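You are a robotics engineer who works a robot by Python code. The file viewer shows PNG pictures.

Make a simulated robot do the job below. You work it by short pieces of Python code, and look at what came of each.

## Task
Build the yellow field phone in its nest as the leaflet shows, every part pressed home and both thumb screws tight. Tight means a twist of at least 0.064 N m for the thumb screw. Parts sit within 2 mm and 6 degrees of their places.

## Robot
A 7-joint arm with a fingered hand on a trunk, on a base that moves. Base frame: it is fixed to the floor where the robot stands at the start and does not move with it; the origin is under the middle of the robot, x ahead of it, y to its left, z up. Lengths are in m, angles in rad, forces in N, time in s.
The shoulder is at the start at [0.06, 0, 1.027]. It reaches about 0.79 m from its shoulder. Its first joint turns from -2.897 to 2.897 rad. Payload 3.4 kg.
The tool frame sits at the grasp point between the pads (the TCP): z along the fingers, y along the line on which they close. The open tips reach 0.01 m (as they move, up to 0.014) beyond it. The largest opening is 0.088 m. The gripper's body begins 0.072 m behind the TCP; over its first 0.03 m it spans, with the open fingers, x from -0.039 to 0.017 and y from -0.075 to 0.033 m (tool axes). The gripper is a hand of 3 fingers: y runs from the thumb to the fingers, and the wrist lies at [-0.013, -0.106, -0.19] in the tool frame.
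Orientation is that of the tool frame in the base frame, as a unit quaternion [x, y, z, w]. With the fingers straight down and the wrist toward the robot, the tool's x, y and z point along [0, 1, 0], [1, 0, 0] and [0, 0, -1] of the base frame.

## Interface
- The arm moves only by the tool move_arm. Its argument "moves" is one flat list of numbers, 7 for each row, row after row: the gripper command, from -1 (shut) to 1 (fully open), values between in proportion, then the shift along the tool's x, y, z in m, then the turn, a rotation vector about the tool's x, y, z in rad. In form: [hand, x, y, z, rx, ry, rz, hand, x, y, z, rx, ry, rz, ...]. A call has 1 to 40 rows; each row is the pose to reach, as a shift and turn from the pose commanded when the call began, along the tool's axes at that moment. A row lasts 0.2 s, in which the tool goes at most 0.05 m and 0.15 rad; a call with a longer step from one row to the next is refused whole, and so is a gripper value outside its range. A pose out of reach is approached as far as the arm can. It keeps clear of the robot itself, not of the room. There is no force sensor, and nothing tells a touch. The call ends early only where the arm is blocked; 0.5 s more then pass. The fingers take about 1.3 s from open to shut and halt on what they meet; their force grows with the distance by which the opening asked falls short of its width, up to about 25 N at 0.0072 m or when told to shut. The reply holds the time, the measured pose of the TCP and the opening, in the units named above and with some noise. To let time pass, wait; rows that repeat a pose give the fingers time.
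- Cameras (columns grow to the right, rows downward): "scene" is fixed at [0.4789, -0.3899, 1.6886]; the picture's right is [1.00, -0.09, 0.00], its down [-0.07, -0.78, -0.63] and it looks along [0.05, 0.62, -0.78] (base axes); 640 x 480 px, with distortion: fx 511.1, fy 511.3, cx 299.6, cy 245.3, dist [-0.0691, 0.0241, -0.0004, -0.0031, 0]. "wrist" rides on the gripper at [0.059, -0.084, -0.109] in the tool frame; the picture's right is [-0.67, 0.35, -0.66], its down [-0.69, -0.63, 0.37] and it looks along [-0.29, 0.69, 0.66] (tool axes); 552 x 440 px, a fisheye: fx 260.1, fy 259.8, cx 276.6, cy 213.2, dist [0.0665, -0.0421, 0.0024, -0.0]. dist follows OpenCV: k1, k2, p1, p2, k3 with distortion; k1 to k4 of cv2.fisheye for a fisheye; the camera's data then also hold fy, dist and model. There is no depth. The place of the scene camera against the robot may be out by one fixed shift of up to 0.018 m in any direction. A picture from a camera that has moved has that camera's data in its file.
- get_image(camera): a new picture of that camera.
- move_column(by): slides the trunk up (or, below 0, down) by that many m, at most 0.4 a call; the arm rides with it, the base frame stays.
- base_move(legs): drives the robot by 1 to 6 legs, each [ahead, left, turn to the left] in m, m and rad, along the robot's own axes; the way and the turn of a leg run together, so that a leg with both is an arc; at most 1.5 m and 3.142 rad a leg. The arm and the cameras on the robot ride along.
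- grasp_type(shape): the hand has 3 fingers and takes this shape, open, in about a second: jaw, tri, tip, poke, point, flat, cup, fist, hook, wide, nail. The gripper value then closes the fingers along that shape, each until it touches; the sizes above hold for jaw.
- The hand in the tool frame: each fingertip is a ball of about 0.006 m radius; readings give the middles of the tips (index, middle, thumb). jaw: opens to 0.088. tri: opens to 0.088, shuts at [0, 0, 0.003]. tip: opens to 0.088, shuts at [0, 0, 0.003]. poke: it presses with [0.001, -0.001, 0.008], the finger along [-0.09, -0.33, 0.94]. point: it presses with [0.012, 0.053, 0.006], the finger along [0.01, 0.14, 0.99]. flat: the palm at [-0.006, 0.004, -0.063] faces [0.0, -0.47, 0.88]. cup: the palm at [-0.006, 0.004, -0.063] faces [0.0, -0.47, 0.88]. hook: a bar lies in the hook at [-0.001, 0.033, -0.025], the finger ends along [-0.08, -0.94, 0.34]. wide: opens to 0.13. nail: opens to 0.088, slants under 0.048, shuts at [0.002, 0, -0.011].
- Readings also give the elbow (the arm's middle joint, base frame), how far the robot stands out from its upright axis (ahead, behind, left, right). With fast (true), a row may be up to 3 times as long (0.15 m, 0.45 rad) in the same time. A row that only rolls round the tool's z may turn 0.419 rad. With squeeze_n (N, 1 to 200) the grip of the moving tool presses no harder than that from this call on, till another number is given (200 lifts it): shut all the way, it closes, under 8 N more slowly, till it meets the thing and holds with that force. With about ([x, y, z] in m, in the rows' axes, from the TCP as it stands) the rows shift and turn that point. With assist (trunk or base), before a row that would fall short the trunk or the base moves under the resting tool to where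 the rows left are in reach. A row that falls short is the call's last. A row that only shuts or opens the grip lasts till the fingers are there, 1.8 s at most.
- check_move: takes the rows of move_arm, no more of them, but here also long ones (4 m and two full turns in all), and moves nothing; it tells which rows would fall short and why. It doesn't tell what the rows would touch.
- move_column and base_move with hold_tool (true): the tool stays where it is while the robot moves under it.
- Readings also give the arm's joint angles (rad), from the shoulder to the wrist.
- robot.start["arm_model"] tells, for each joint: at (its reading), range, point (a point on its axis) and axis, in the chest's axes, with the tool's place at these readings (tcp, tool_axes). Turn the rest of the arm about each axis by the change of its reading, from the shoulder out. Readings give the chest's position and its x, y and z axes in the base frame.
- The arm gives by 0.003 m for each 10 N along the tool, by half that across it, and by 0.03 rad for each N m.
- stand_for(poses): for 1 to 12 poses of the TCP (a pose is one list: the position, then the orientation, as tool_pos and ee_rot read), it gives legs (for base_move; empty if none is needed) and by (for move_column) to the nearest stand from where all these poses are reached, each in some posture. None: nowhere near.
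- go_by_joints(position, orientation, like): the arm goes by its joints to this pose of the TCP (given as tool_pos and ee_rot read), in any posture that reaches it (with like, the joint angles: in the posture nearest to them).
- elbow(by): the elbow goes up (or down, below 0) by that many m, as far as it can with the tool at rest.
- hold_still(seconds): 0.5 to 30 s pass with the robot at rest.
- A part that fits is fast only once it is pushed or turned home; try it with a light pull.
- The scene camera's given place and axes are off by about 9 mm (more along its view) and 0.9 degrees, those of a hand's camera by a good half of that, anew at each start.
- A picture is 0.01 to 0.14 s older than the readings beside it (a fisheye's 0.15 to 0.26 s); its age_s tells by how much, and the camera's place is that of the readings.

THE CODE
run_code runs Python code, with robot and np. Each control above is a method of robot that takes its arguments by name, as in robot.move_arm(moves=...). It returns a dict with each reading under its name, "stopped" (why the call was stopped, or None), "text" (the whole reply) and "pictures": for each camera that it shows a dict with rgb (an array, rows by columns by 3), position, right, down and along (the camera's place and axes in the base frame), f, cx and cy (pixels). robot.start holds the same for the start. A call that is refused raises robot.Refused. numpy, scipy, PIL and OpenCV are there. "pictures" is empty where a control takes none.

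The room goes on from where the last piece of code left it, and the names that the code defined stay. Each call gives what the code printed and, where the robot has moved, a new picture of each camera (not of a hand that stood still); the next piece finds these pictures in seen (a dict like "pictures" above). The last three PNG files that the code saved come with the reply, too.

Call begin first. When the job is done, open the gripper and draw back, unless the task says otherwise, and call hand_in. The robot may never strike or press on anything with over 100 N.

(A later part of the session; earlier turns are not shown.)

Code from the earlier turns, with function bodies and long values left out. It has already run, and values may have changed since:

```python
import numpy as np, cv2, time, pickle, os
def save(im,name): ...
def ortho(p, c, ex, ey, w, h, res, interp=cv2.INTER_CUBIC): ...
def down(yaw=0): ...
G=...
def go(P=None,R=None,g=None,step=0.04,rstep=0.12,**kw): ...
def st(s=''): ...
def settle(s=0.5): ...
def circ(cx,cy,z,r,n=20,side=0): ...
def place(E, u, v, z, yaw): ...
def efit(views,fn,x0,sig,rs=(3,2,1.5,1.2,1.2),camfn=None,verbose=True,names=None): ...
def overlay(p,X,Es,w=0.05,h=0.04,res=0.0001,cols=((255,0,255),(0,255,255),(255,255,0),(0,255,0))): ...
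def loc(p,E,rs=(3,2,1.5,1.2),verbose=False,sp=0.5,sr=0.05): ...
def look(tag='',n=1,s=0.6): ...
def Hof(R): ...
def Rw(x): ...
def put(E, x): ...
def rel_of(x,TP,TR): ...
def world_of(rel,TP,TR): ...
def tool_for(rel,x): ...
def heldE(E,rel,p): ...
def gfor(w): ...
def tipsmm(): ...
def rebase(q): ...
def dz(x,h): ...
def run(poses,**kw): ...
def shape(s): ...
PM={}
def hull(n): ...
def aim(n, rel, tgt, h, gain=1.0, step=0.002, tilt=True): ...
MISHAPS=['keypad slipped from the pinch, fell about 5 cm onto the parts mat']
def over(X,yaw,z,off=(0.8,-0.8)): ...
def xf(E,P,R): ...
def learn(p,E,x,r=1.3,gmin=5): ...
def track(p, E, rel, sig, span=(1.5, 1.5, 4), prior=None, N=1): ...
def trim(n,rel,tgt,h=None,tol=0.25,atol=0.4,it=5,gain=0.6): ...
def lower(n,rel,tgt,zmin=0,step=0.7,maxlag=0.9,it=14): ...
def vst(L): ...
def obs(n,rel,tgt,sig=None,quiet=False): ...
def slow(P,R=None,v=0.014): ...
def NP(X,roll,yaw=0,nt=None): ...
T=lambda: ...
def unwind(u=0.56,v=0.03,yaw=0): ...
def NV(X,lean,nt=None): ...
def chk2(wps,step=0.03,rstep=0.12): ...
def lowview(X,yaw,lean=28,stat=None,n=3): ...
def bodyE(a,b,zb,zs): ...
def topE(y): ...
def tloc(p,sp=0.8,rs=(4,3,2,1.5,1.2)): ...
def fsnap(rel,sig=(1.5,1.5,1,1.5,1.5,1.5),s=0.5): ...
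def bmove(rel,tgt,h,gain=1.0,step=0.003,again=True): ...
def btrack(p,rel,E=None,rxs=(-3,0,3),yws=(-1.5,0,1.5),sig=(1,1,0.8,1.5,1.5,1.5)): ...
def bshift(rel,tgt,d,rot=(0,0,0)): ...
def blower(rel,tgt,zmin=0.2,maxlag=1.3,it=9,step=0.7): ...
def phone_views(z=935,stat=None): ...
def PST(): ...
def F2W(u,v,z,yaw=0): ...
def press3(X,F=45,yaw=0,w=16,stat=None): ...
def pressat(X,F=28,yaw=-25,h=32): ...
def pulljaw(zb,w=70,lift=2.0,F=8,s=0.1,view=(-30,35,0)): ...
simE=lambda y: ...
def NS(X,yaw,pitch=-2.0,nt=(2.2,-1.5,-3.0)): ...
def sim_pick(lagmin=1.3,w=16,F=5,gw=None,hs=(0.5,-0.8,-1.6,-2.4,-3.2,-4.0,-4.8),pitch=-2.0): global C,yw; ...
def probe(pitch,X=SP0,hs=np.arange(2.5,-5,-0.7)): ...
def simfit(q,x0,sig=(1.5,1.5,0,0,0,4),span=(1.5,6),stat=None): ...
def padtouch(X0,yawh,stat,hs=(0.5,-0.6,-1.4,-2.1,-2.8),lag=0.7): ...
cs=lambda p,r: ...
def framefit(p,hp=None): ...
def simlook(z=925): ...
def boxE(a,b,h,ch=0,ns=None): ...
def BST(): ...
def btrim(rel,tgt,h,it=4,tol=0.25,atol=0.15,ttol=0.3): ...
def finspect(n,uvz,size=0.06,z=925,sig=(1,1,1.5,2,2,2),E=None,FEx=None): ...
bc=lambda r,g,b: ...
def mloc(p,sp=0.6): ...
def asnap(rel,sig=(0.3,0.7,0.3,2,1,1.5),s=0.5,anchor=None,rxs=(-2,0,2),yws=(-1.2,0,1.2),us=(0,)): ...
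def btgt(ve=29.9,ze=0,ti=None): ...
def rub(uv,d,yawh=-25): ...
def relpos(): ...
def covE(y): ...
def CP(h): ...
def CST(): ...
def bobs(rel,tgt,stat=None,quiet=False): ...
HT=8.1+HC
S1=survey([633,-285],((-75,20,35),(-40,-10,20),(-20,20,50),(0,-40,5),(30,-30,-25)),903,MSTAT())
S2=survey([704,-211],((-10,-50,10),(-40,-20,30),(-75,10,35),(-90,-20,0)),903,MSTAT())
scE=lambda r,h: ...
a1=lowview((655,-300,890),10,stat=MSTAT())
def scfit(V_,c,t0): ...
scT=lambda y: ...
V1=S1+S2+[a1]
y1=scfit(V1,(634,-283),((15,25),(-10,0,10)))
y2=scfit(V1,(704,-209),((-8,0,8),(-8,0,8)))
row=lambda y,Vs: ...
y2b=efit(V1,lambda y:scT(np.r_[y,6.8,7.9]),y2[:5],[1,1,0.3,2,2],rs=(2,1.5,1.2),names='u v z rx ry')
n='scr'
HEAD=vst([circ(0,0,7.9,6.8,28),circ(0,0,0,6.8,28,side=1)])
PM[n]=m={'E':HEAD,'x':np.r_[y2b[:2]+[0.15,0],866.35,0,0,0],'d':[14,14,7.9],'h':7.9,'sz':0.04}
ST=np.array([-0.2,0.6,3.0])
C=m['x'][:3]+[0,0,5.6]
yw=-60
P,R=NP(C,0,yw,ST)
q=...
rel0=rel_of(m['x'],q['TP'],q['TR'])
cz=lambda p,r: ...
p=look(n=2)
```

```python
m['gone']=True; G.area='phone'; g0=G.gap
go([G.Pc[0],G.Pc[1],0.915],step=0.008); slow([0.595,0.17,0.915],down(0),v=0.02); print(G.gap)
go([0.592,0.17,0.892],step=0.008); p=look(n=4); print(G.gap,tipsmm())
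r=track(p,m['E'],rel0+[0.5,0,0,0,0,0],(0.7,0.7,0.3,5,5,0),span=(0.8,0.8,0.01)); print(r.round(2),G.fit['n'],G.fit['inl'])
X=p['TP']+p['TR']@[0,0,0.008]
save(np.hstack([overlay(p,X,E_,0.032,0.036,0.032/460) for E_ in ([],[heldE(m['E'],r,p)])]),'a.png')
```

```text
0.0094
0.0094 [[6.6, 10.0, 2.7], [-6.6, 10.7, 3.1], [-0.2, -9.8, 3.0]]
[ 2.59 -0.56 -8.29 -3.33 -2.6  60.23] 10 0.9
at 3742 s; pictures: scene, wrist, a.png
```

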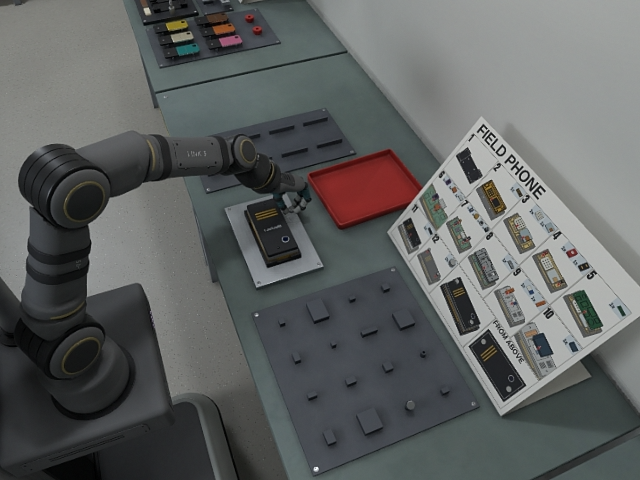

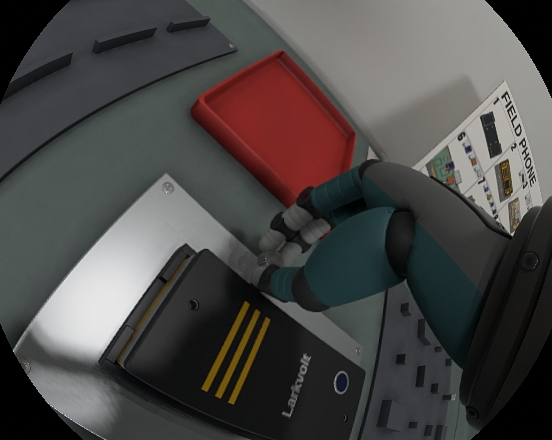

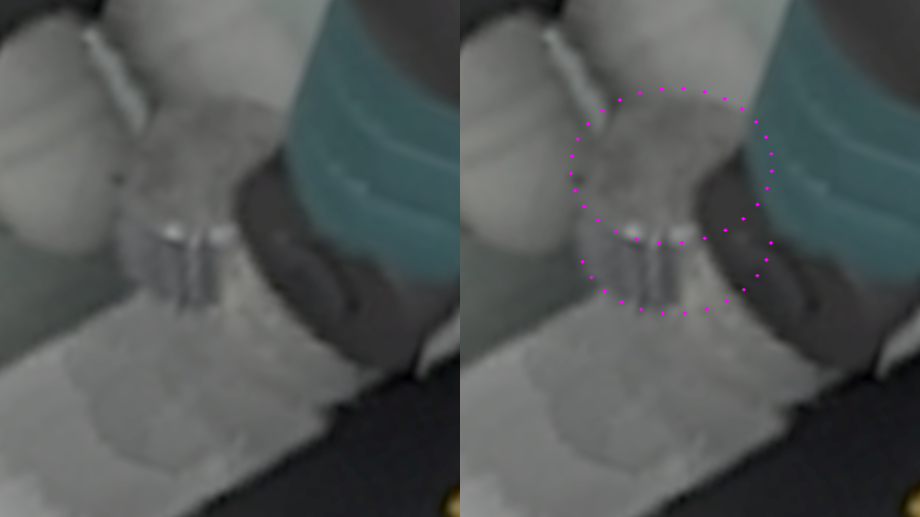

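```python
go([0.592,0.17,0.925],step=0.008)
rel=np.array([2.0,-0.4,-8.35,0,0,60.2]); YW=80
def SP(X,yaw,rel): # tool pose that puts the head's bottom centre at X
    R=down(yaw); return (np.array(X[:3],float)-Hof(R)@rel[:3])/1000,R
X0=F2W(-8,50,HT)[:3]
slow(*SP(X0+[0,0,22],YW,rel)); p=look(n=2); framefit(p); X0=F2W(-8,50,HT)[:3]
go(*SP(X0+[0,0,12],YW,rel),step=0.004); p=look(n=4); q=loc(p,PST(),sp=0.4); rebase(q)
X=p['TP']+p['TR']@[0,0,0.008]; save(np.hstack([overlay(p,X,E_,0.032,0.036,0.032/460) for E_ in ([],[heldE(m['E'],rel,p)])]),'a.png'); pS=p
for h in np.arange(10,1.5,-0.7):
    P,R=SP(X0+[0,0,h],YW,rel); go(P,R,step=0.001); p=look(); q=loc(p,PST(),sp=0.4); w=world_of(rel,q['TP'],q['TR']); print(round(h,1),'head over cover %.2f'%(w[2]-X0[2]),'lag %.2f'%((q['TP']-P)[2]*1000),G.gap)
    if (q['TP']-P)[2]>0.0011: break
save(np.hstack([overlay(p,p['TP']+p['TR']@[0,0,0.008],E_,0.032,0.036,0.032/460) for E_ in ([],[heldE(m['E'],rel,p)])]),'b.png')
go(*SP(X0+[0,0,12],YW,rel),step=0.003); st()
```

```text
frame [ 0.21 -0.26  9.16  0.    0.   -0.13] 86 0.87
10.0 head over cover 10.43 lag 0.43 0.0089
9.3 head over cover 9.55 lag 0.26 0.0089
8.6 head over cover 9.15 lag 0.56 0.0089
7.9 head over cover 7.57 lag -0.32 0.0089
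7.2 head over cover 7.17 lag -0.02 0.0099
6.5 head over cover 6.69 lag 0.20 0.0099
5.8 head over cover 6.27 lag 0.47 0.0099
5.1 head over cover 6.02 lag 0.93 0.008
4.4 head over cover 5.22 lag 0.82 0.0084
3.7 head over cover 4.84 lag 1.15 0.0091
 P [0.5307 0.185  0.9152] err mm [ 0.1 -1.1  0.6] deg [-0.22  0.05  0.03] gap 0.01 q [ 0.21  0.33  0.57  1.78  0.53  0.84 -1.39]
at 3764 s; pictures: scene, wrist, a.png, b.png
```

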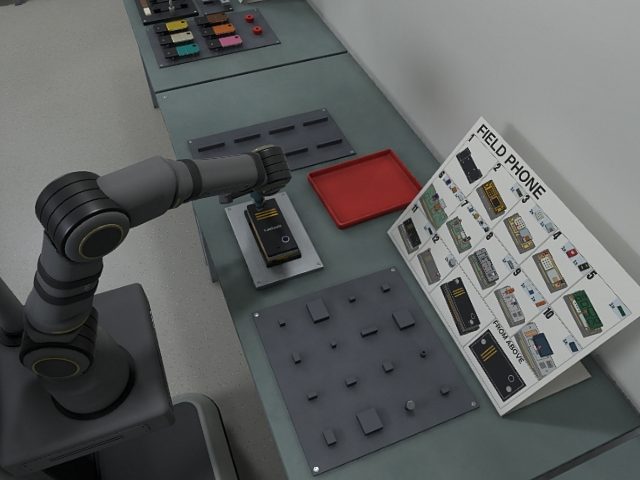

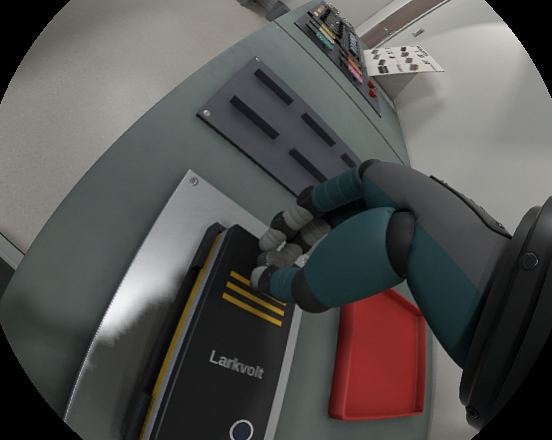

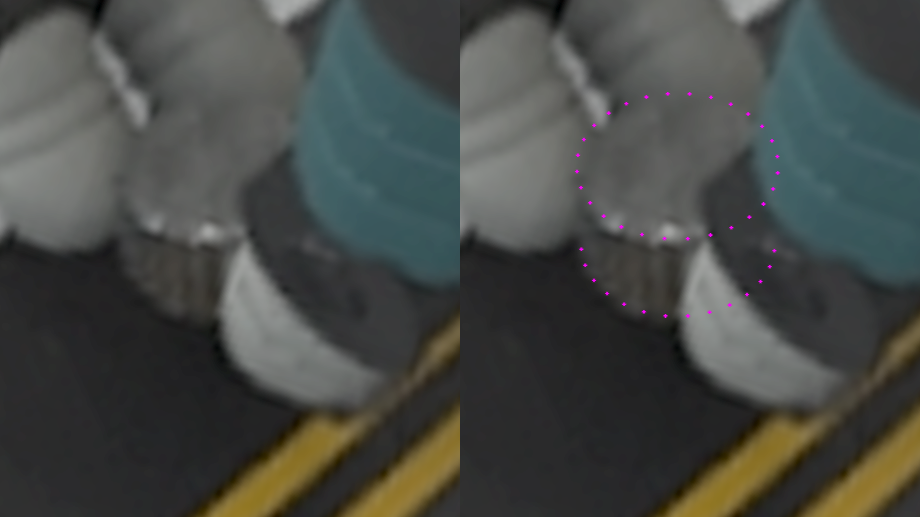

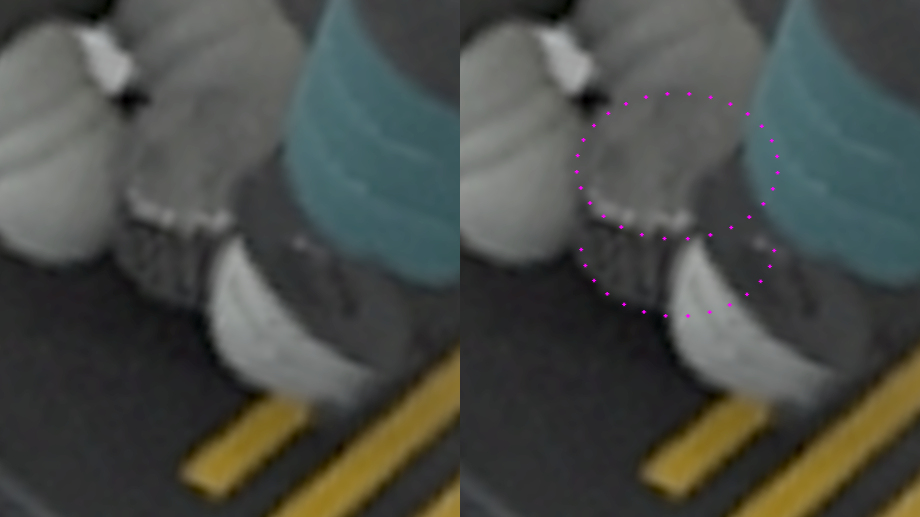

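```python
p=look(n=4); X=p['TP']+p['TR']@[0,0,0.008]
qS=dict(pS); 
for k in ('position','right','down','along'): qS[k]=p[k]
A=overlay(qS,X,[heldE(m['E'],rel,p)],0.032,0.036,0.032/400); B=overlay(p,X,[heldE(m['E'],rel,p)],0.032,0.036,0.032/400)
print(G.gap,tipsmm())
q=loc(p,PST(),sp=0.4); H1=F2W(6,60,HT)[:3]
D=overlay(q,H1/1000,[put(circ(6,60,HT,2.4,16),G.XF)],0.032,0.036,0.032/400)
save(np.hstack([A,B,D]),'a.png')
```

```text
0.0099 [[6.8, 10.6, 1.8], [-8.7, 11.3, 2.8], [0.1, -9.7, 1.8]]
at 3765 s; pictures: scene, wrist, a.png
```

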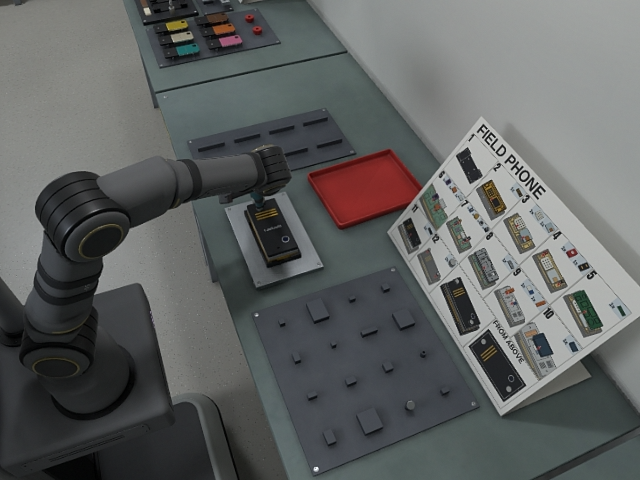

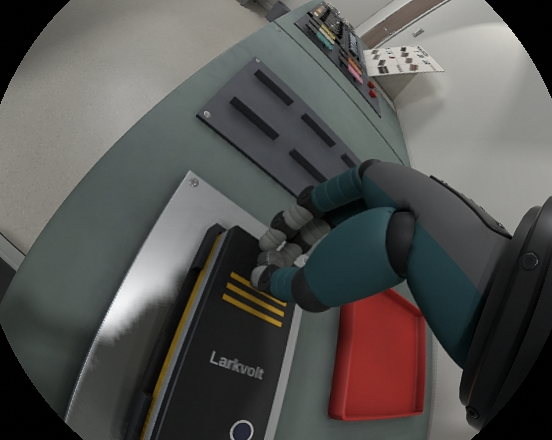

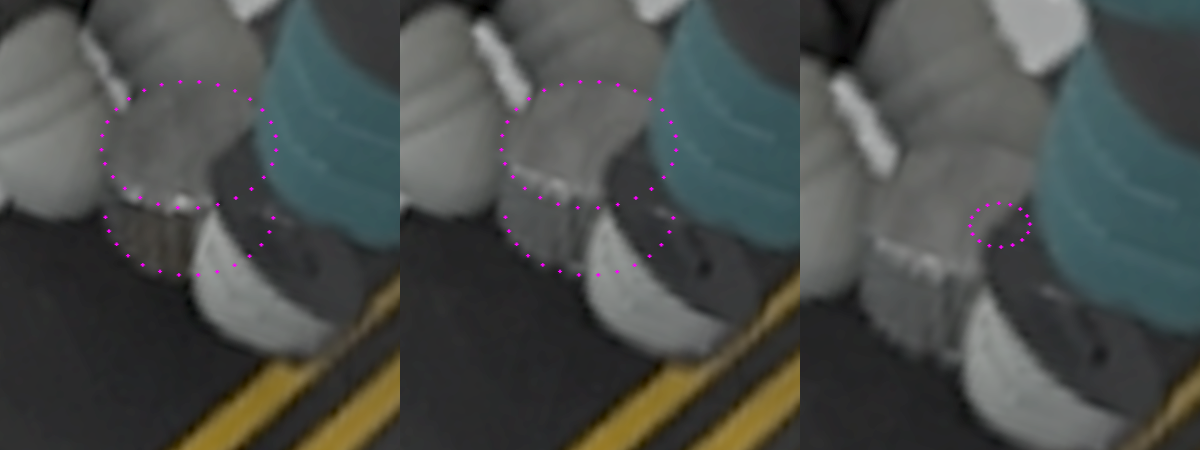

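```python
def bigview(p,X,w=0.022,h=0.024,N=660,Es=()):
    X=np.array(X,float); d=X-p['position']; L=np.linalg.norm(d); d/=L; ex=np.cross(d,[0,0,1.]); ex/=np.linalg.norm(ex); ey=np.cross(d,ex); res=w/N
    a=ortho(p,X,ex,ey,w,h,res).astype(np.float32); lo,hi=np.percentile(a,(2,98)); a=np.ascontiguousarray(np.clip((a-lo)/(hi-lo),0,1)**0.8*255).astype(np.uint8); ny,nx=a.shape[:2]
    def pr(P): v=np.atleast_2d(P)-p['position']; q=v/(v@d)[:,None]*L; return np.c_[q@ex/res+(nx-1)/2,q@ey/res+(ny-1)/2]
    for E in Es:
        v=E[:,:3]-p['position']; ok=(-(E[:,6:9]*v).sum(1)>0)|(np.abs(E[:,6:9]).sum(1)==0)
        for x,y in pr(E[ok,:3]): cv2.circle(a,(int(x*8),int(y*8)),14,(255,0,255),-1,cv2.LINE_AA,3)
    return a,pr
p=look(n=6); pB=p; Xb=p['TP']+p['TR']@[0,0.001,0.0045]; a,prB=bigview(p,Xb)
for k in range(0,720,100): cv2.putText(a,str(k),(k,12),0,0.4,(255,255,0)); cv2.putText(a,str(k),(0,k+5),0,0.4,(255,255,0))
qS=dict(pS)
for k in ('position','right','down','along'): qS[k]=p[k]
save(np.hstack([a,bigview(qS,Xb,Es=[heldE(m['E'],rel,p)])[0]]),'a.png')
```

```text
at 3766 s; pictures: scene, wrist, a.png
```

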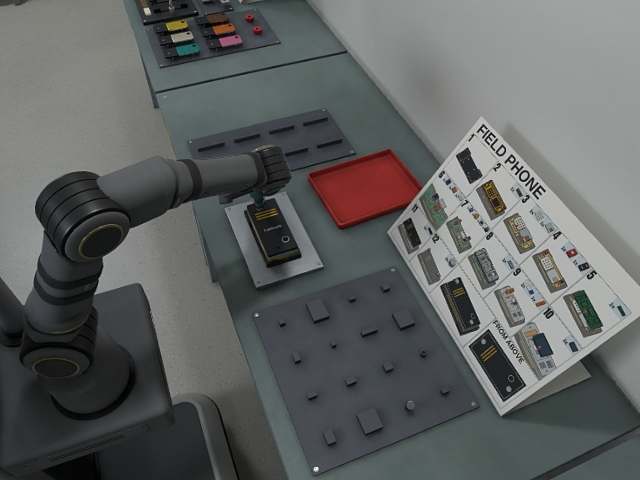

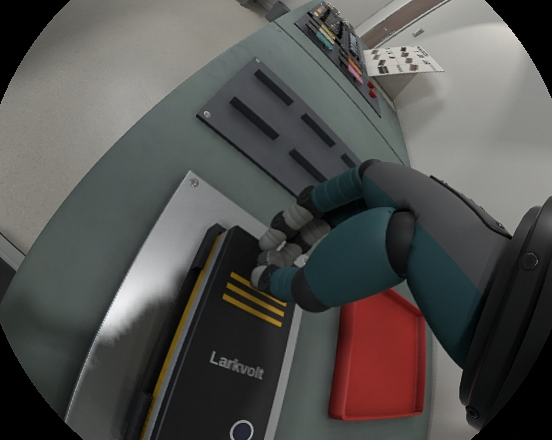

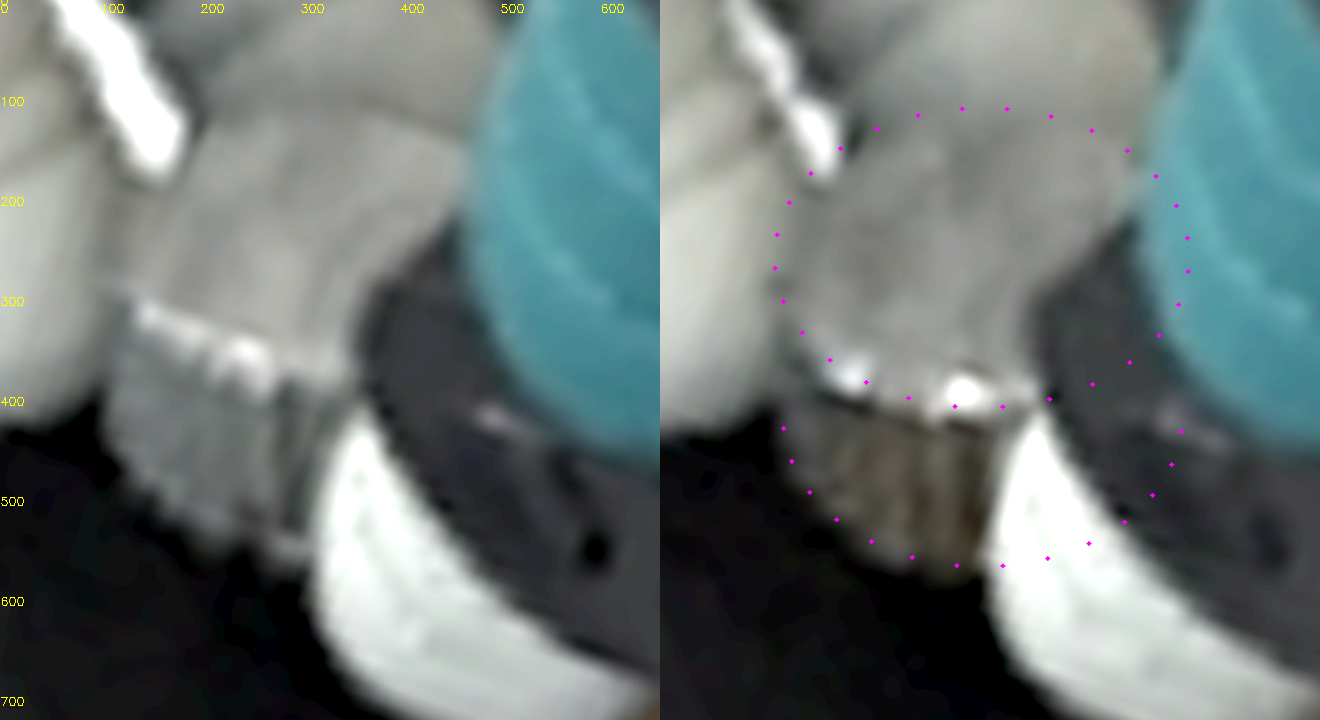

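```python
from scipy.optimize import least_squares
def headfit(p,pr,top,bot,c0,sc=(0.7,0.7,1.0),r=7.0,h=8.0):
    top=np.array(top,float); bot=np.array(bot,float); Tc=circ(0,0,h/2,r,240); Bc=circ(0,0,-h/2,r,240)
    def res(y):
        rl=np.r_[y,0]; T=pr(heldE(Tc,rl,p)[:,:3]); B=pr(heldE(Bc,rl,p)[:,:3])
        dd=lambda A,Q:np.linalg.norm(A[:,None]-Q[None],axis=2).min(1)
        return np.r_[dd(top,T)/7,dd(bot,B)/7,(y[:3]-c0)/sc,y[3:]/15]
    o=least_squares(res,np.r_[c0,1,1],diff_step=None,x_scale=[1,1,1,5,5],method='trf',jac=lambda y:np.stack([(res(y+e)-res(y-e))/(2*e.sum()) for e in np.diag([.1,.1,.1,.5,.5])],1)); y=o.x
    ax=Rw(np.r_[y,0])[:,2]; print('centre',y[:3].round(2),'tilt',y[3:].round(1),'cost %.1f'%o.cost,'tip',(y[:3]-ax*10.3).round(2)); return np.r_[y[:3]-ax*4,y[3:],0]
rs=headfit(pB,prB,[(122,300),(150,325),(200,350),(245,367),(300,385),(250,112),(320,108),(390,122),(440,145)],[(100,420),(112,465),(150,510),(205,545),(260,562),(295,570)],np.array([2.3,-0.5,-3.7]))
r00=headfit(pB,prB,[(140,345),(190,388),(250,408),(300,412),(360,405),(250,118),(340,110),(430,130)],[(115,420),(135,480),(180,535),(240,568),(300,580)],np.array([2.0,-0.4,-4.35]))
HEAD=vst([circ(0,0,8,7,28),circ(0,0,0,7,28,side=1)]); m['E']=HEAD
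save(np.hstack([bigview(pB,Xb,Es=[heldE(HEAD,rs,pB)])[0],bigview(qS,Xb,Es=[heldE(HEAD,r00,pB)])[0]]),'a.png')
```

```text
centre [ 2.16 -0.07 -4.31] tilt [6.8 2.8] cost 2.2 tip [  1.65   1.15 -14.53]
centre [ 1.83 -0.22 -4.41] tilt [-0.4  1.5] cost 1.2 tip [  1.56  -0.29 -14.71]
at 3766 s; pictures: a.png
```

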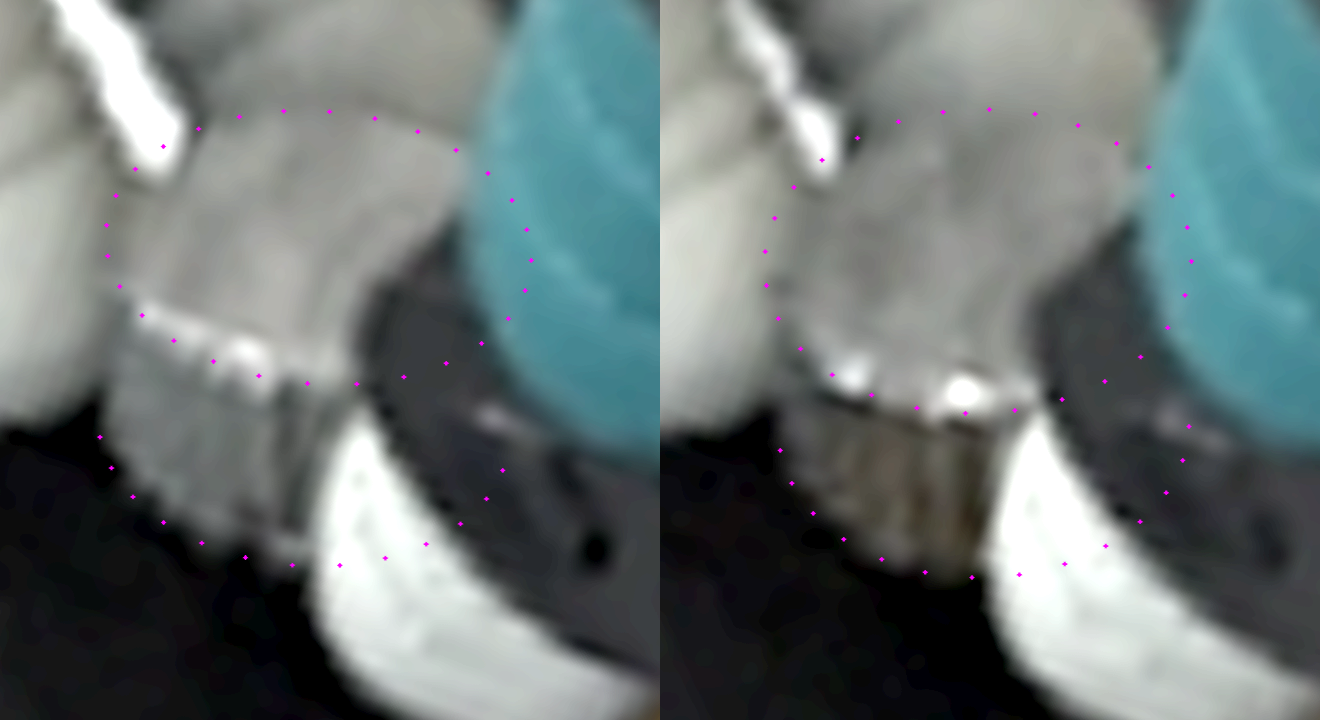

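```python
rel=rs.copy(); m['frozen']=True; m['L_']=HEAD
def stgt(hole,yaw,h=0):
    t=F2W(hole[0],hole[1],HT+h); t[5]=yaw; return t
HOLE=(5.95,60.05); YW=95; tgt=stgt(HOLE,YW)
r_=chk2([(*tool_for(rel,stgt(HOLE,a,5)),G.grip) for a in (95,45,0,-45,-95)],0.05,0.25); print(r_)
go(*tool_for(rel,dz(tgt,12)),step=0.004,rstep=0.05); p=look(n=2); framefit(p,heldE(hull(n),rel,p)[:,:3]); tgt=stgt(HOLE,YW)
rel=obs(n,rel,tgt); rebase(G.q_); rel=aim(n,rel,tgt,8.2,0.8); rel=trim(n,rel,tgt,atol=3,tol=0.25,it=5)
rel,lag=lower(n,rel,tgt,step=0.7,maxlag=0.8,zmin=3.2,it=8)
p=look(n=3); save(bigview(p,p['TP']+p['TR']@[0,0.001,0.0045],Es=[heldE(HEAD,rel,p)])[0],'a.png'); st()
```

```text
(18, 'every row is in reach')
frame [-0.01  0.27  9.16  0.    0.    0.03] 81 0.84
loc i0.88 | off [ 0.06 -0.59 11.7  -0.21 -0.04  0.11] lag -0.3 0.0088
loc i0.84 | off [-0.21  0.44  8.86 -0.22 -0.04  0.12] lag 0.7 0.0088
loc i0.87 | off [ 0.19 -0.23  8.38 -0.21 -0.06  0.11] lag 0.2 0.0088
loc i0.85 | off [ 0.17 -0.21  8.39 -0.21 -0.06  0.11] lag 0.9 0.0088
loc i0.84 | off [ 0.01  0.46  6.89 -0.23 -0.06  0.11] lag 0.1 0.0088
loc i0.83 | off [ 0.01  0.45  6.92 -0.23 -0.07  0.11] lag 0.8 0.0088
loc i0.82 | off [-0.45  0.13  5.43 -0.24 -0.04  0.09] lag 0.0 0.0088
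loc i0.80 | off [ 0.29  0.42  5.01 -0.19 -0.05  0.1 ] lag 0.3 0.0088
loc i0.82 | off [-0.2   0.15  4.52 -0.2  -0.03  0.11] lag 0.5 0.0088
loc i0.76 | off [ 0.16 -0.46  3.42 -0.28  0.02  0.12] lag 0.1 0.0086
loc i0.79 | off [ 0.18 -0.46  3.43 -0.28  0.03  0.12] lag 0.8 0.0086
 P [0.5455 0.1957 0.9063] err mm [1.1 0.  1.2] deg [-0.12  0.08  0.2 ] gap 0.0086 q [ 0.24  0.44  0.63  1.7   0.52  0.88 -1.69]
at 3780 s; pictures: scene, wrist, a.png
```

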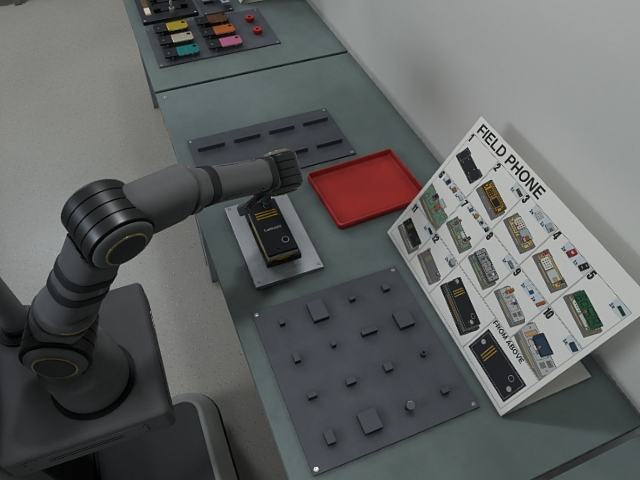

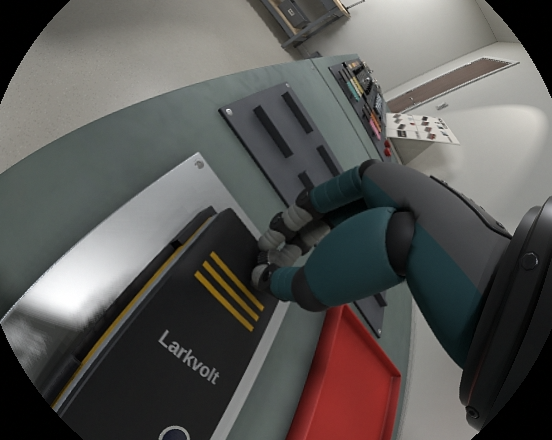

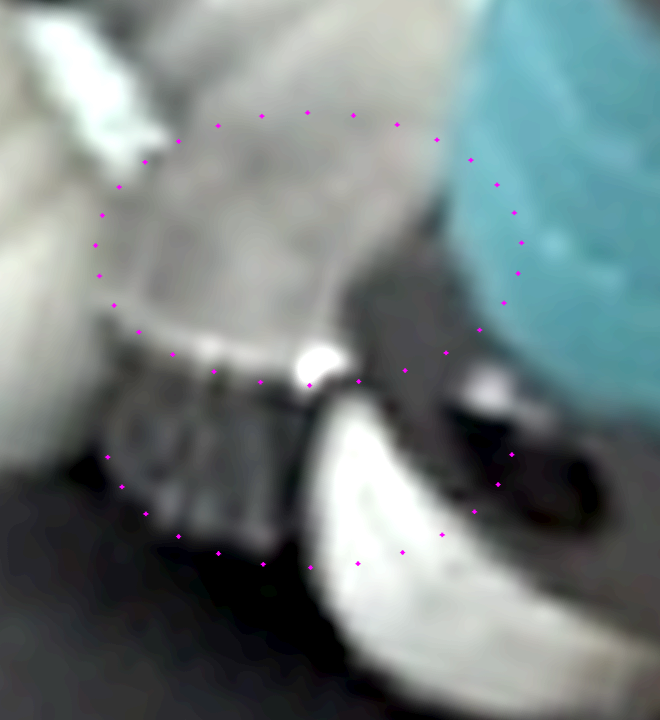

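```python
def twist(rel,hole,y0,y1,h0,h1,seg=48,rs=0.2,shots=None,quiet=False):
    # turn about the hole's axis from part-yaw y0 to y1; the command keeps the offset found by the camera
    N=int(np.ceil(abs(y1-y0)/seg)); ys_=np.linspace(y0,y1,N+1); hs_=np.linspace(h0,h1,N+1)
    for k in range(N):
        P0,R0=tool_for(rel,stgt(hole,ys_[k],hs_[k])); q=G.q_
        off=G.Pc-P0+np.r_[-0.6*(q['TP']-P0)[:2],0] if k or True else 0
        off[2]=G.zoff; off[:2]=np.clip(off[:2],-0.002,0.002)
        M=int(np.ceil(np.radians(abs(ys_[k+1]-ys_[k]))/rs)); poses=[]
        for a in np.arange(1,M+1)/M:
            P,R=tool_for(rel,stgt(hole,ys_[k]+a*(ys_[k+1]-ys_[k]),hs_[k]+a*(hs_[k+1]-hs_[k]))); poses.append((P+off,R,G.grip))
        run(poses); obs(n,rel,stgt(hole,ys_[k+1]),quiet=quiet)
        if shots is not None: p=G.q_; shots.append(bigview(p,p['TP']+p['TR']@[0,0.001,0.0045],0.028,0.028,300,Es=[heldE(HEAD,rel,p)])[0])
G.zoff=G.Pc[2]-tool_for(rel,stgt(HOLE,95,3.0))[0][2]; print(G.zoff); G.zoff=0.0
sh=[]; twist(rel,HOLE,95,-95,2.7,2.5,rs=0.14,shots=sh); save(np.hstack(sh),'a.png'); print(tipsmm()); st()
```

```text
-0.000400000000000178
loc i0.70 | off [-0.08 -0.33  3.31  0.03  0.09  0.02] lag 0.7 0.0087
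loc i0.77 | off [ 0.32 -0.09  3.57 -0.09 -0.31  0.12] lag 1.0 0.0094
loc i0.74 | off [-0.21 -0.13  2.47  0.26  0.07  0.29] lag -0.1 0.009
loc i0.61 | off [0.68 0.33 3.33 0.26 0.13 0.41] lag 0.8 0.0075
[[7.2, 10.6, 3.5], [-7.2, 10.1, 3.0], [-0.3, -9.8, 3.5]]
 P [0.5459 0.2018 0.9053] err mm [0.4 0.8 0.3] deg [0.31 0.13 0.44] gap 0.0075 q [-0.76  0.96 -0.18  0.77 -0.32  1.95  2.19]
at 3790 s; pictures: scene, wrist, a.png
```

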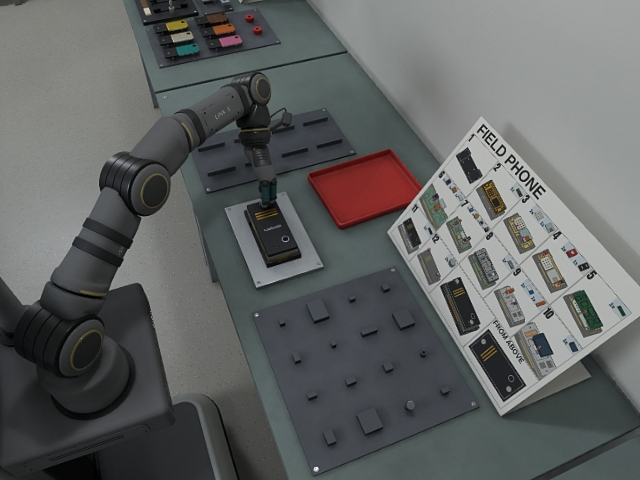

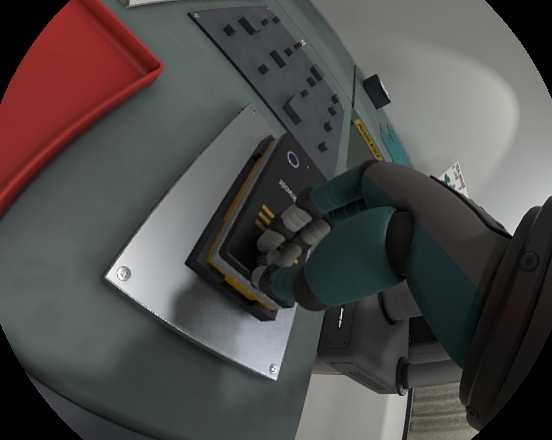

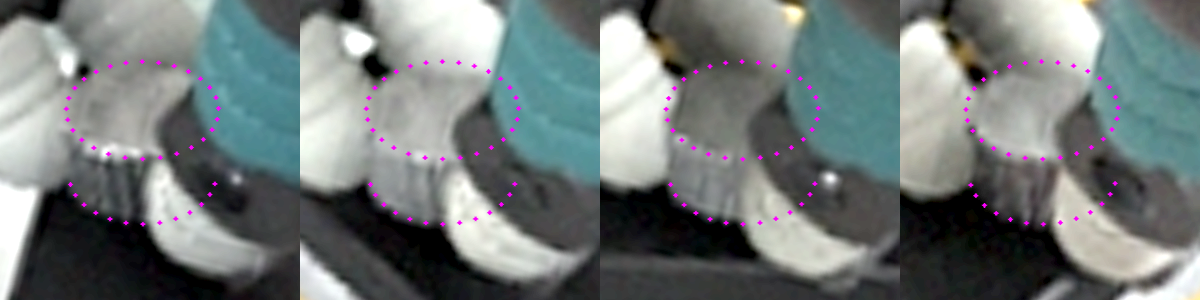

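```python
import inspect
p=look(n=3); st()
print(type(p), p.keys())
print(rel, n, G.grip, G.Pc)
a,pr=bigview(p,p['TP']+p['TR']@[0,0.001,0.006],0.04,0.04,700,Es=[heldE(HEAD,rel,p)])
from PIL import Image
Image.fromarray(a).save('a.png')
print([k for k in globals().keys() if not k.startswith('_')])
```

```text
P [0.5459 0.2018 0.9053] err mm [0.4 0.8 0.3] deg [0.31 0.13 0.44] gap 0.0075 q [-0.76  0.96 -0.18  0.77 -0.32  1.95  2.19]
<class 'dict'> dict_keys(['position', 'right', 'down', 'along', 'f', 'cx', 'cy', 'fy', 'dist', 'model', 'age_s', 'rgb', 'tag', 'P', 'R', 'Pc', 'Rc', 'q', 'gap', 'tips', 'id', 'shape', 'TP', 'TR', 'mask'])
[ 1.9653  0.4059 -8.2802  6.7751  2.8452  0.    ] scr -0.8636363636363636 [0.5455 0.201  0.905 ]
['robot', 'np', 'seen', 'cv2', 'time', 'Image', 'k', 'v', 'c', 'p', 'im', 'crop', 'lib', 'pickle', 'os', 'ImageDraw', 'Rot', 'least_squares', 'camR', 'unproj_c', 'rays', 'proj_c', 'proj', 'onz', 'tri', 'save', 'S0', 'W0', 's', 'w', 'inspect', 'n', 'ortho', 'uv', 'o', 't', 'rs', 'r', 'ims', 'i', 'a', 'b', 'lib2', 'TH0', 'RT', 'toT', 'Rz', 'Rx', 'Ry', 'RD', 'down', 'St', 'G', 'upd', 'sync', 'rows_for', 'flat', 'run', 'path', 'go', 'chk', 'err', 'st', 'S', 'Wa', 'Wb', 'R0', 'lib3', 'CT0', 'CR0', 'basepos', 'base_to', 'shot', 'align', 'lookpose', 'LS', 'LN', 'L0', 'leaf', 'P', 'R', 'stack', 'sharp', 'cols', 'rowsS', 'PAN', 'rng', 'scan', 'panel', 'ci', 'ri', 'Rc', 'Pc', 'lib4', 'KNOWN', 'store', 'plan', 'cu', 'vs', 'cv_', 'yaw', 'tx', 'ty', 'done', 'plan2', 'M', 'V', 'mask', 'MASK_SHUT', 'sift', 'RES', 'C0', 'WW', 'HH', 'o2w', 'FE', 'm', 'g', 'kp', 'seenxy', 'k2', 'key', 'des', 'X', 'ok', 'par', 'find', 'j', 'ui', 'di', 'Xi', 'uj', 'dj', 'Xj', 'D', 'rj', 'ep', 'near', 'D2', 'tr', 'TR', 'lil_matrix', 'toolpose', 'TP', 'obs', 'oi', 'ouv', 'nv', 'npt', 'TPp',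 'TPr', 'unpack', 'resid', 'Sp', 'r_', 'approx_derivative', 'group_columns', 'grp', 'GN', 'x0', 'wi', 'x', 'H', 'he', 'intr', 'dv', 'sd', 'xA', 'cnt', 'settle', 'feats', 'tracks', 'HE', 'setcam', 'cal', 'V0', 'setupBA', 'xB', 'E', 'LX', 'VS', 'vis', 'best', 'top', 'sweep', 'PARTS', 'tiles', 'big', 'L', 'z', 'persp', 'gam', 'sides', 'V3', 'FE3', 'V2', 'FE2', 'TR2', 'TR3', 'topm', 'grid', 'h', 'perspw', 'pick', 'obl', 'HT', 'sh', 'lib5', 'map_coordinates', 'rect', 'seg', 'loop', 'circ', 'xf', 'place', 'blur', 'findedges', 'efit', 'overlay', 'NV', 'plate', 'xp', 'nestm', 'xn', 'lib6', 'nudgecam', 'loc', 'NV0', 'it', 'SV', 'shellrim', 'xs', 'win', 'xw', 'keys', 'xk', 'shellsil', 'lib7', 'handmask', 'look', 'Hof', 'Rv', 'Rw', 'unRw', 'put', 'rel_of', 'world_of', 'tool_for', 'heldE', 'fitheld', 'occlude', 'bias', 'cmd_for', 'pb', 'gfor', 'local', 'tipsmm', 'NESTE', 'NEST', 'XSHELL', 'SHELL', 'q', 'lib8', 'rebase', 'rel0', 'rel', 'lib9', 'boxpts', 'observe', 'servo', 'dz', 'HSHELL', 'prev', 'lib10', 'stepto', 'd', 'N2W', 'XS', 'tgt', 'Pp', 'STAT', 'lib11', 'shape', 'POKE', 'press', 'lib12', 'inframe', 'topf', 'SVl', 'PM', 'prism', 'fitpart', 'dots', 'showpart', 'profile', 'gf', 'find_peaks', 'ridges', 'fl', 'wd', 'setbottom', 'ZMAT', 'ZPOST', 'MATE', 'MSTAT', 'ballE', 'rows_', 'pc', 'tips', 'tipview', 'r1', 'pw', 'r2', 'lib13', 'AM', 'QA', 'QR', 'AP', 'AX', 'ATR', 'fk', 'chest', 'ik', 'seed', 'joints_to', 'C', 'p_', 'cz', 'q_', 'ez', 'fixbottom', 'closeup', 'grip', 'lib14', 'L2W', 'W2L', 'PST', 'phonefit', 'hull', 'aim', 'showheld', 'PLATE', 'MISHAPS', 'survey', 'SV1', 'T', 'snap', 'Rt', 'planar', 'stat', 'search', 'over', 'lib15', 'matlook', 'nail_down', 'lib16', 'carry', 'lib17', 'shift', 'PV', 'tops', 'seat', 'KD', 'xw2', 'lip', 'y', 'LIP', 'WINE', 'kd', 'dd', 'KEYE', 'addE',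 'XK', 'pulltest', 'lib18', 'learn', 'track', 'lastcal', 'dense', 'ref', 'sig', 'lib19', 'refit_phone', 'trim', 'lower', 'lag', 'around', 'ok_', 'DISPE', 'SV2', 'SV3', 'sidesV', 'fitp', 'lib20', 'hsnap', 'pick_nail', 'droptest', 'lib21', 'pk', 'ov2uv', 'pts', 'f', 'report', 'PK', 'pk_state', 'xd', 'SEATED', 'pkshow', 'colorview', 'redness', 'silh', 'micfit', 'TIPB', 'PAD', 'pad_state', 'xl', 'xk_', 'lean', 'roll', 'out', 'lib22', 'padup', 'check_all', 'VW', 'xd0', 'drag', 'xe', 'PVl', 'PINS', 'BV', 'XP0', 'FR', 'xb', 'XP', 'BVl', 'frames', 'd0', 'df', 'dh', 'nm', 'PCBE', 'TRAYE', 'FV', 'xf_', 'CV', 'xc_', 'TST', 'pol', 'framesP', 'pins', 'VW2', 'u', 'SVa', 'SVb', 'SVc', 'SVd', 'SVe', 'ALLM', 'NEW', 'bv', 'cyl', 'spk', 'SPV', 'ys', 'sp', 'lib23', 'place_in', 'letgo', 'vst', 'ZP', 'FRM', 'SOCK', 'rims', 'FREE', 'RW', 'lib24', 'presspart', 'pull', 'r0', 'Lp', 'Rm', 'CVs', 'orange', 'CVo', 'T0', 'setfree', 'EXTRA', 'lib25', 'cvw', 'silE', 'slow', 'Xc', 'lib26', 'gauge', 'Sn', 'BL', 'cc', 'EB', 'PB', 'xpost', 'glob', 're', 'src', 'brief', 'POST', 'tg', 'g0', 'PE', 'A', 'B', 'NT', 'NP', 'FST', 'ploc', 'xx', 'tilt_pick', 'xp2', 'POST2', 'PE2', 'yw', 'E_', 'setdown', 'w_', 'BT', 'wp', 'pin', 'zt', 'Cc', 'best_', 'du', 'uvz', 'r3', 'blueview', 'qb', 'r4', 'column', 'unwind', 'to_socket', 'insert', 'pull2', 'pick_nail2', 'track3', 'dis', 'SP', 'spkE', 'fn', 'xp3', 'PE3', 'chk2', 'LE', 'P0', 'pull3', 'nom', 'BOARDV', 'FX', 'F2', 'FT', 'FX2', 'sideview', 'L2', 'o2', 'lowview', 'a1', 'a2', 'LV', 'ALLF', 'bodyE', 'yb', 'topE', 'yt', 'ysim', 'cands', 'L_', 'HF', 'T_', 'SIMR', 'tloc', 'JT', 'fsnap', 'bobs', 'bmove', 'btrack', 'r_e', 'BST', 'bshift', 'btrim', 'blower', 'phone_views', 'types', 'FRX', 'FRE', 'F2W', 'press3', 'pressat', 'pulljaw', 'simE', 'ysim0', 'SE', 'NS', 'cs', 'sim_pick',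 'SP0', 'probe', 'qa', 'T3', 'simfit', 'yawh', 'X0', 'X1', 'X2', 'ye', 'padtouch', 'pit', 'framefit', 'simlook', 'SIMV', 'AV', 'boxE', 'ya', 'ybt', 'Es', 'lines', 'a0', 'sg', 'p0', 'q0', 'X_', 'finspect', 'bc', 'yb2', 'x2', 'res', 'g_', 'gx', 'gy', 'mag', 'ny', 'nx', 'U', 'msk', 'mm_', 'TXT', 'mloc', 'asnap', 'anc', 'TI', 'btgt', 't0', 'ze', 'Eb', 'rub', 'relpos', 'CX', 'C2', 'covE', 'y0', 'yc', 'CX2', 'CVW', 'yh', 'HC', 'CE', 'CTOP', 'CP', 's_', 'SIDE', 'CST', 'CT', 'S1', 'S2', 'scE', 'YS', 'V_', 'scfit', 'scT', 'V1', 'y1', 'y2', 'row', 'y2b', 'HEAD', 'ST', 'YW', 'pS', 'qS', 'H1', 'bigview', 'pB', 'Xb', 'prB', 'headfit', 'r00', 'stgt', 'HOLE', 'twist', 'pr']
at 3791 s; pictures: scene, wrist, a.png
```

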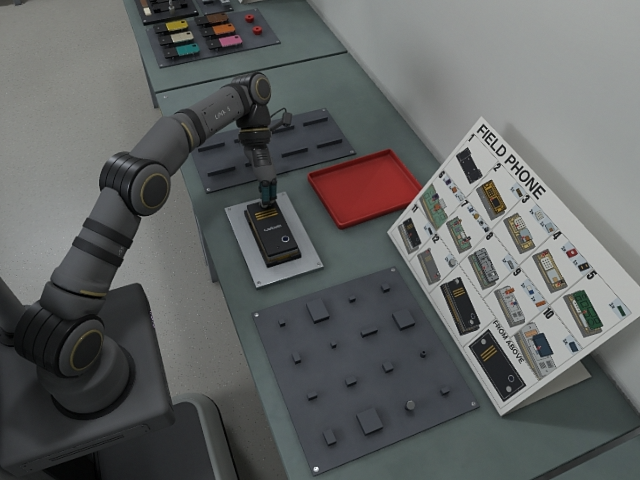

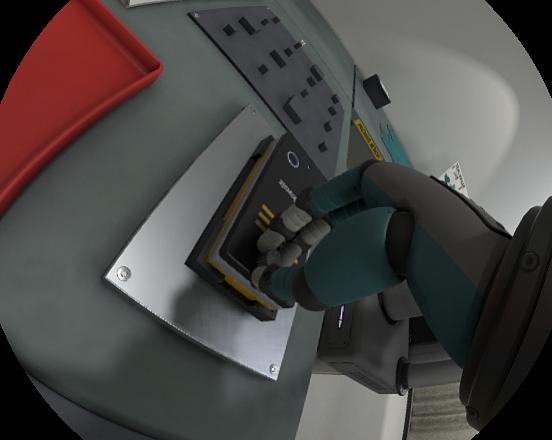

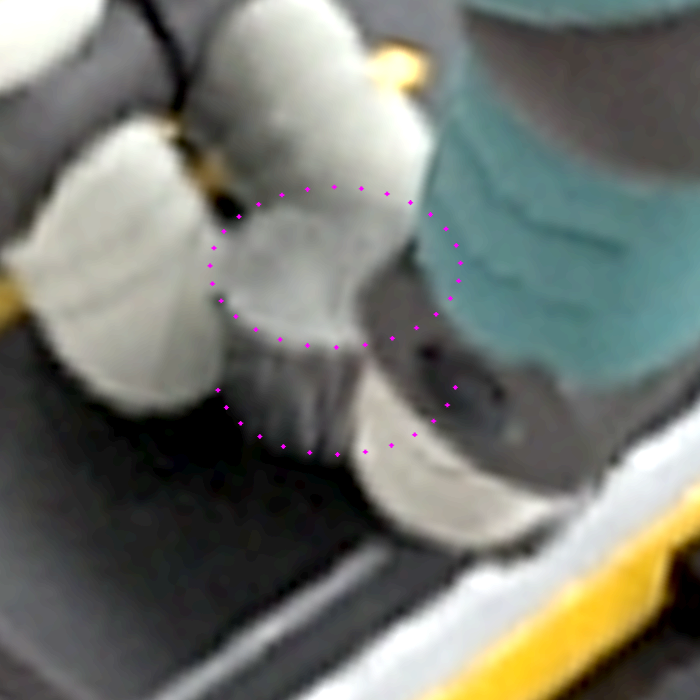

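```python
ims=[]
for w in (0.014,0.022):
    go(g=gfor(w)); settle(0.5); p=look(n=2); st()
    Xh=F2W(HOLE[0],HOLE[1],HT+3)[:3]/1000
    a,pr=bigview(p,Xh+[0,0,0.004],0.04,0.04,600,Es=[place(HEAD,F2W(HOLE[0],HOLE[1],HT+3))] if False else [])
    ims.append(a)
Image.fromarray(np.hstack(ims)).save('a.png')
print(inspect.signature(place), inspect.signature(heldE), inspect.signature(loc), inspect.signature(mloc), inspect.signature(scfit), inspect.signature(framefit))
print(HEAD[:3], HEAD.shape)
```

```text
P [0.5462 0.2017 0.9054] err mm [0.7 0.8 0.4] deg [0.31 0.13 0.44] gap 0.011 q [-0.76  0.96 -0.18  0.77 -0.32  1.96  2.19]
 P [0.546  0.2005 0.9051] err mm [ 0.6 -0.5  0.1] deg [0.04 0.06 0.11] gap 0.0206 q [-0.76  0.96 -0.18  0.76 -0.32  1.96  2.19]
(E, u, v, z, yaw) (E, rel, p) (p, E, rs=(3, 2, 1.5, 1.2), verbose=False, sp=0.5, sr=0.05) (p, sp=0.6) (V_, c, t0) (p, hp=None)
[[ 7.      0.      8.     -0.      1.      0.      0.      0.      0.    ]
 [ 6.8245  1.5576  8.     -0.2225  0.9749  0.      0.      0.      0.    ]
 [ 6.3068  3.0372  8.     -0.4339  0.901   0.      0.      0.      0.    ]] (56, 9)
at 3795 s; pictures: scene, wrist, a.png
```

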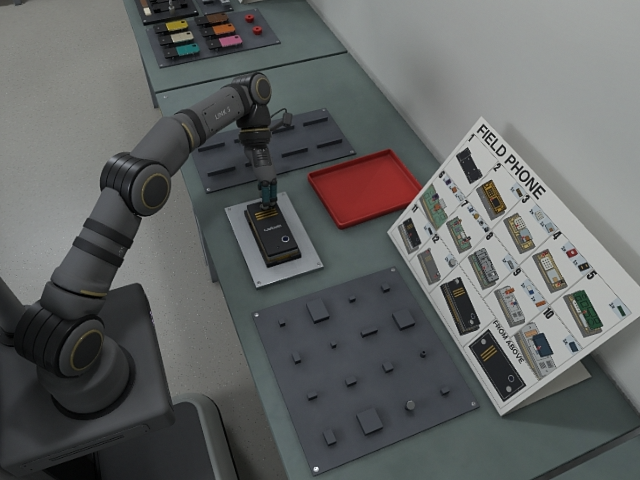

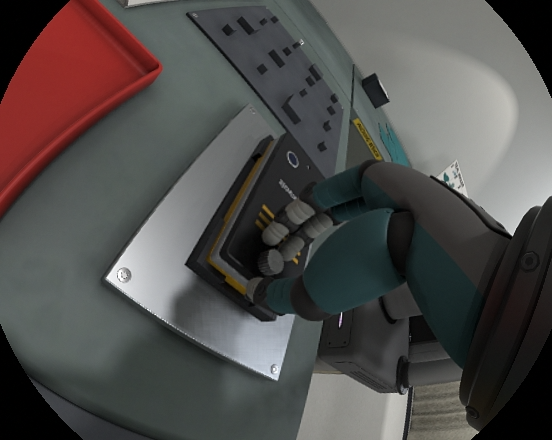

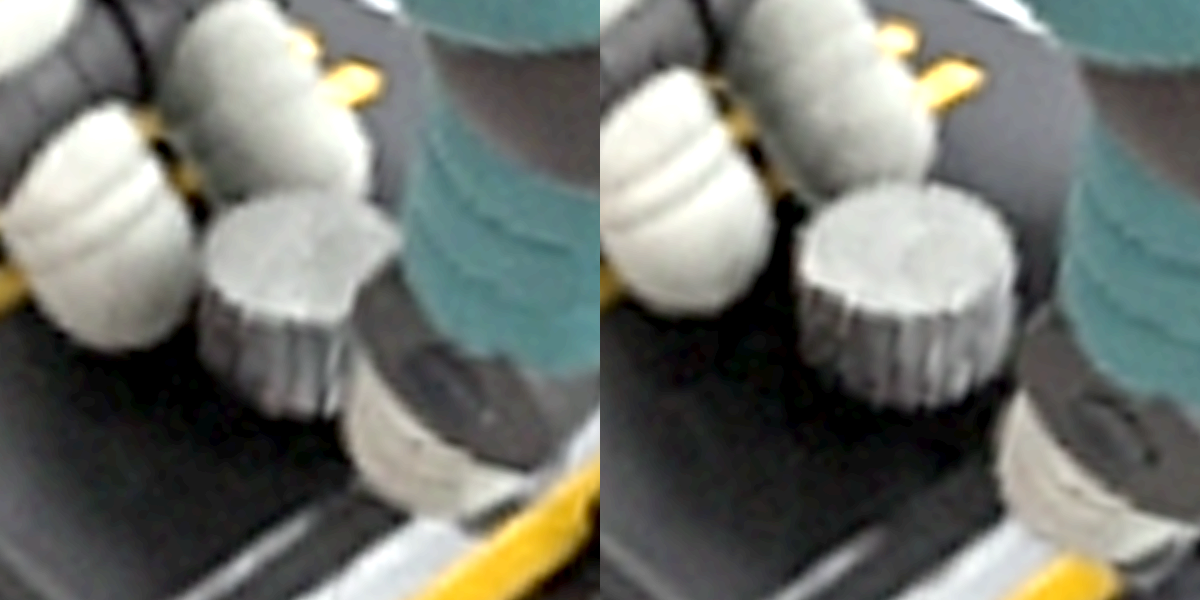

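```python
def hview(hole,yaw,dz,w=0.03):
    X=F2W(hole[0],hole[1],HT)[:3]; P,R=NP(X+[0,0,dz],0,yaw,ST); go(P,R,gfor(w),step=0.02,rstep=0.14); settle(0.5); p=look(n=2); return loc(p,PST())
go(g=gfor(0.03)); go(G.Pc+[0,0,0.016],step=0.008)
HV=[]
for yw in (-90,-30,30,90):
    HV.append(hview(HOLE,yw,22,0.04)); st()
def sfit(Vs,hole,h0=3,verbose=True,tilt=6):
    X=F2W(hole[0],hole[1],HT+h0)
    y=efit(Vs,lambda y:put(scE(7.0,8.0),[*y[:5],0]),[X[0],X[1],X[2],0,0],[1,1,2,tilt,tilt],rs=(4,3,2,1.5,1.2),verbose=False)
    if verbose: print('head bottom',(y[:3]-F2W(hole[0],hole[1],HT)[:3]).round(2),'tilt',y[3:5].round(1),G.fit['n'],round(G.fit['inl'],2))
    return y
y=sfit(HV,HOLE)
ims=[bigview(p,(y[:3]+[0,0,3])/1000,0.03,0.03,400,Es=[put(scE(7.,8.),[*y[:5],0])])[0] for p in HV]
Image.fromarray(np.hstack(ims)).save('a.png')
```

```text
P [0.5468 0.1991 0.9189] err mm [ 1.8 -0.2 -0.4] deg [ 0.11 -0.02  0.17] gap 0.0368 q [-0.82  0.76 -0.19  1.05 -0.37  1.74  2.23]
 P [0.5451 0.1979 0.9178] err mm [ 0.8 -1.3 -1.5] deg [-0.11 -0.04  0.33] gap 0.0368 q [-0.83  0.31 -0.11  1.72 -0.7   1.    1.6 ]
 P [0.5454 0.198  0.9179] err mm [ 1.3 -0.6 -1.4] deg [ 0.25 -0.05  0.25] gap 0.0368 q [-0.37  0.13  0.12  1.96  0.03  0.4  -0.06]
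 P [0.5467 0.1981 0.9194] err mm [ 2.2 -0.1  0.1] deg [-0.13 -0.1   0.17] gap 0.0368 q [ 0.02  0.43  0.39  1.59  0.54  1.   -1.51]
head bottom [0.36 0.   2.7 ] tilt [-0.3  0.8] 139 0.79
at 3810 s; pictures: scene, wrist, a.png
```

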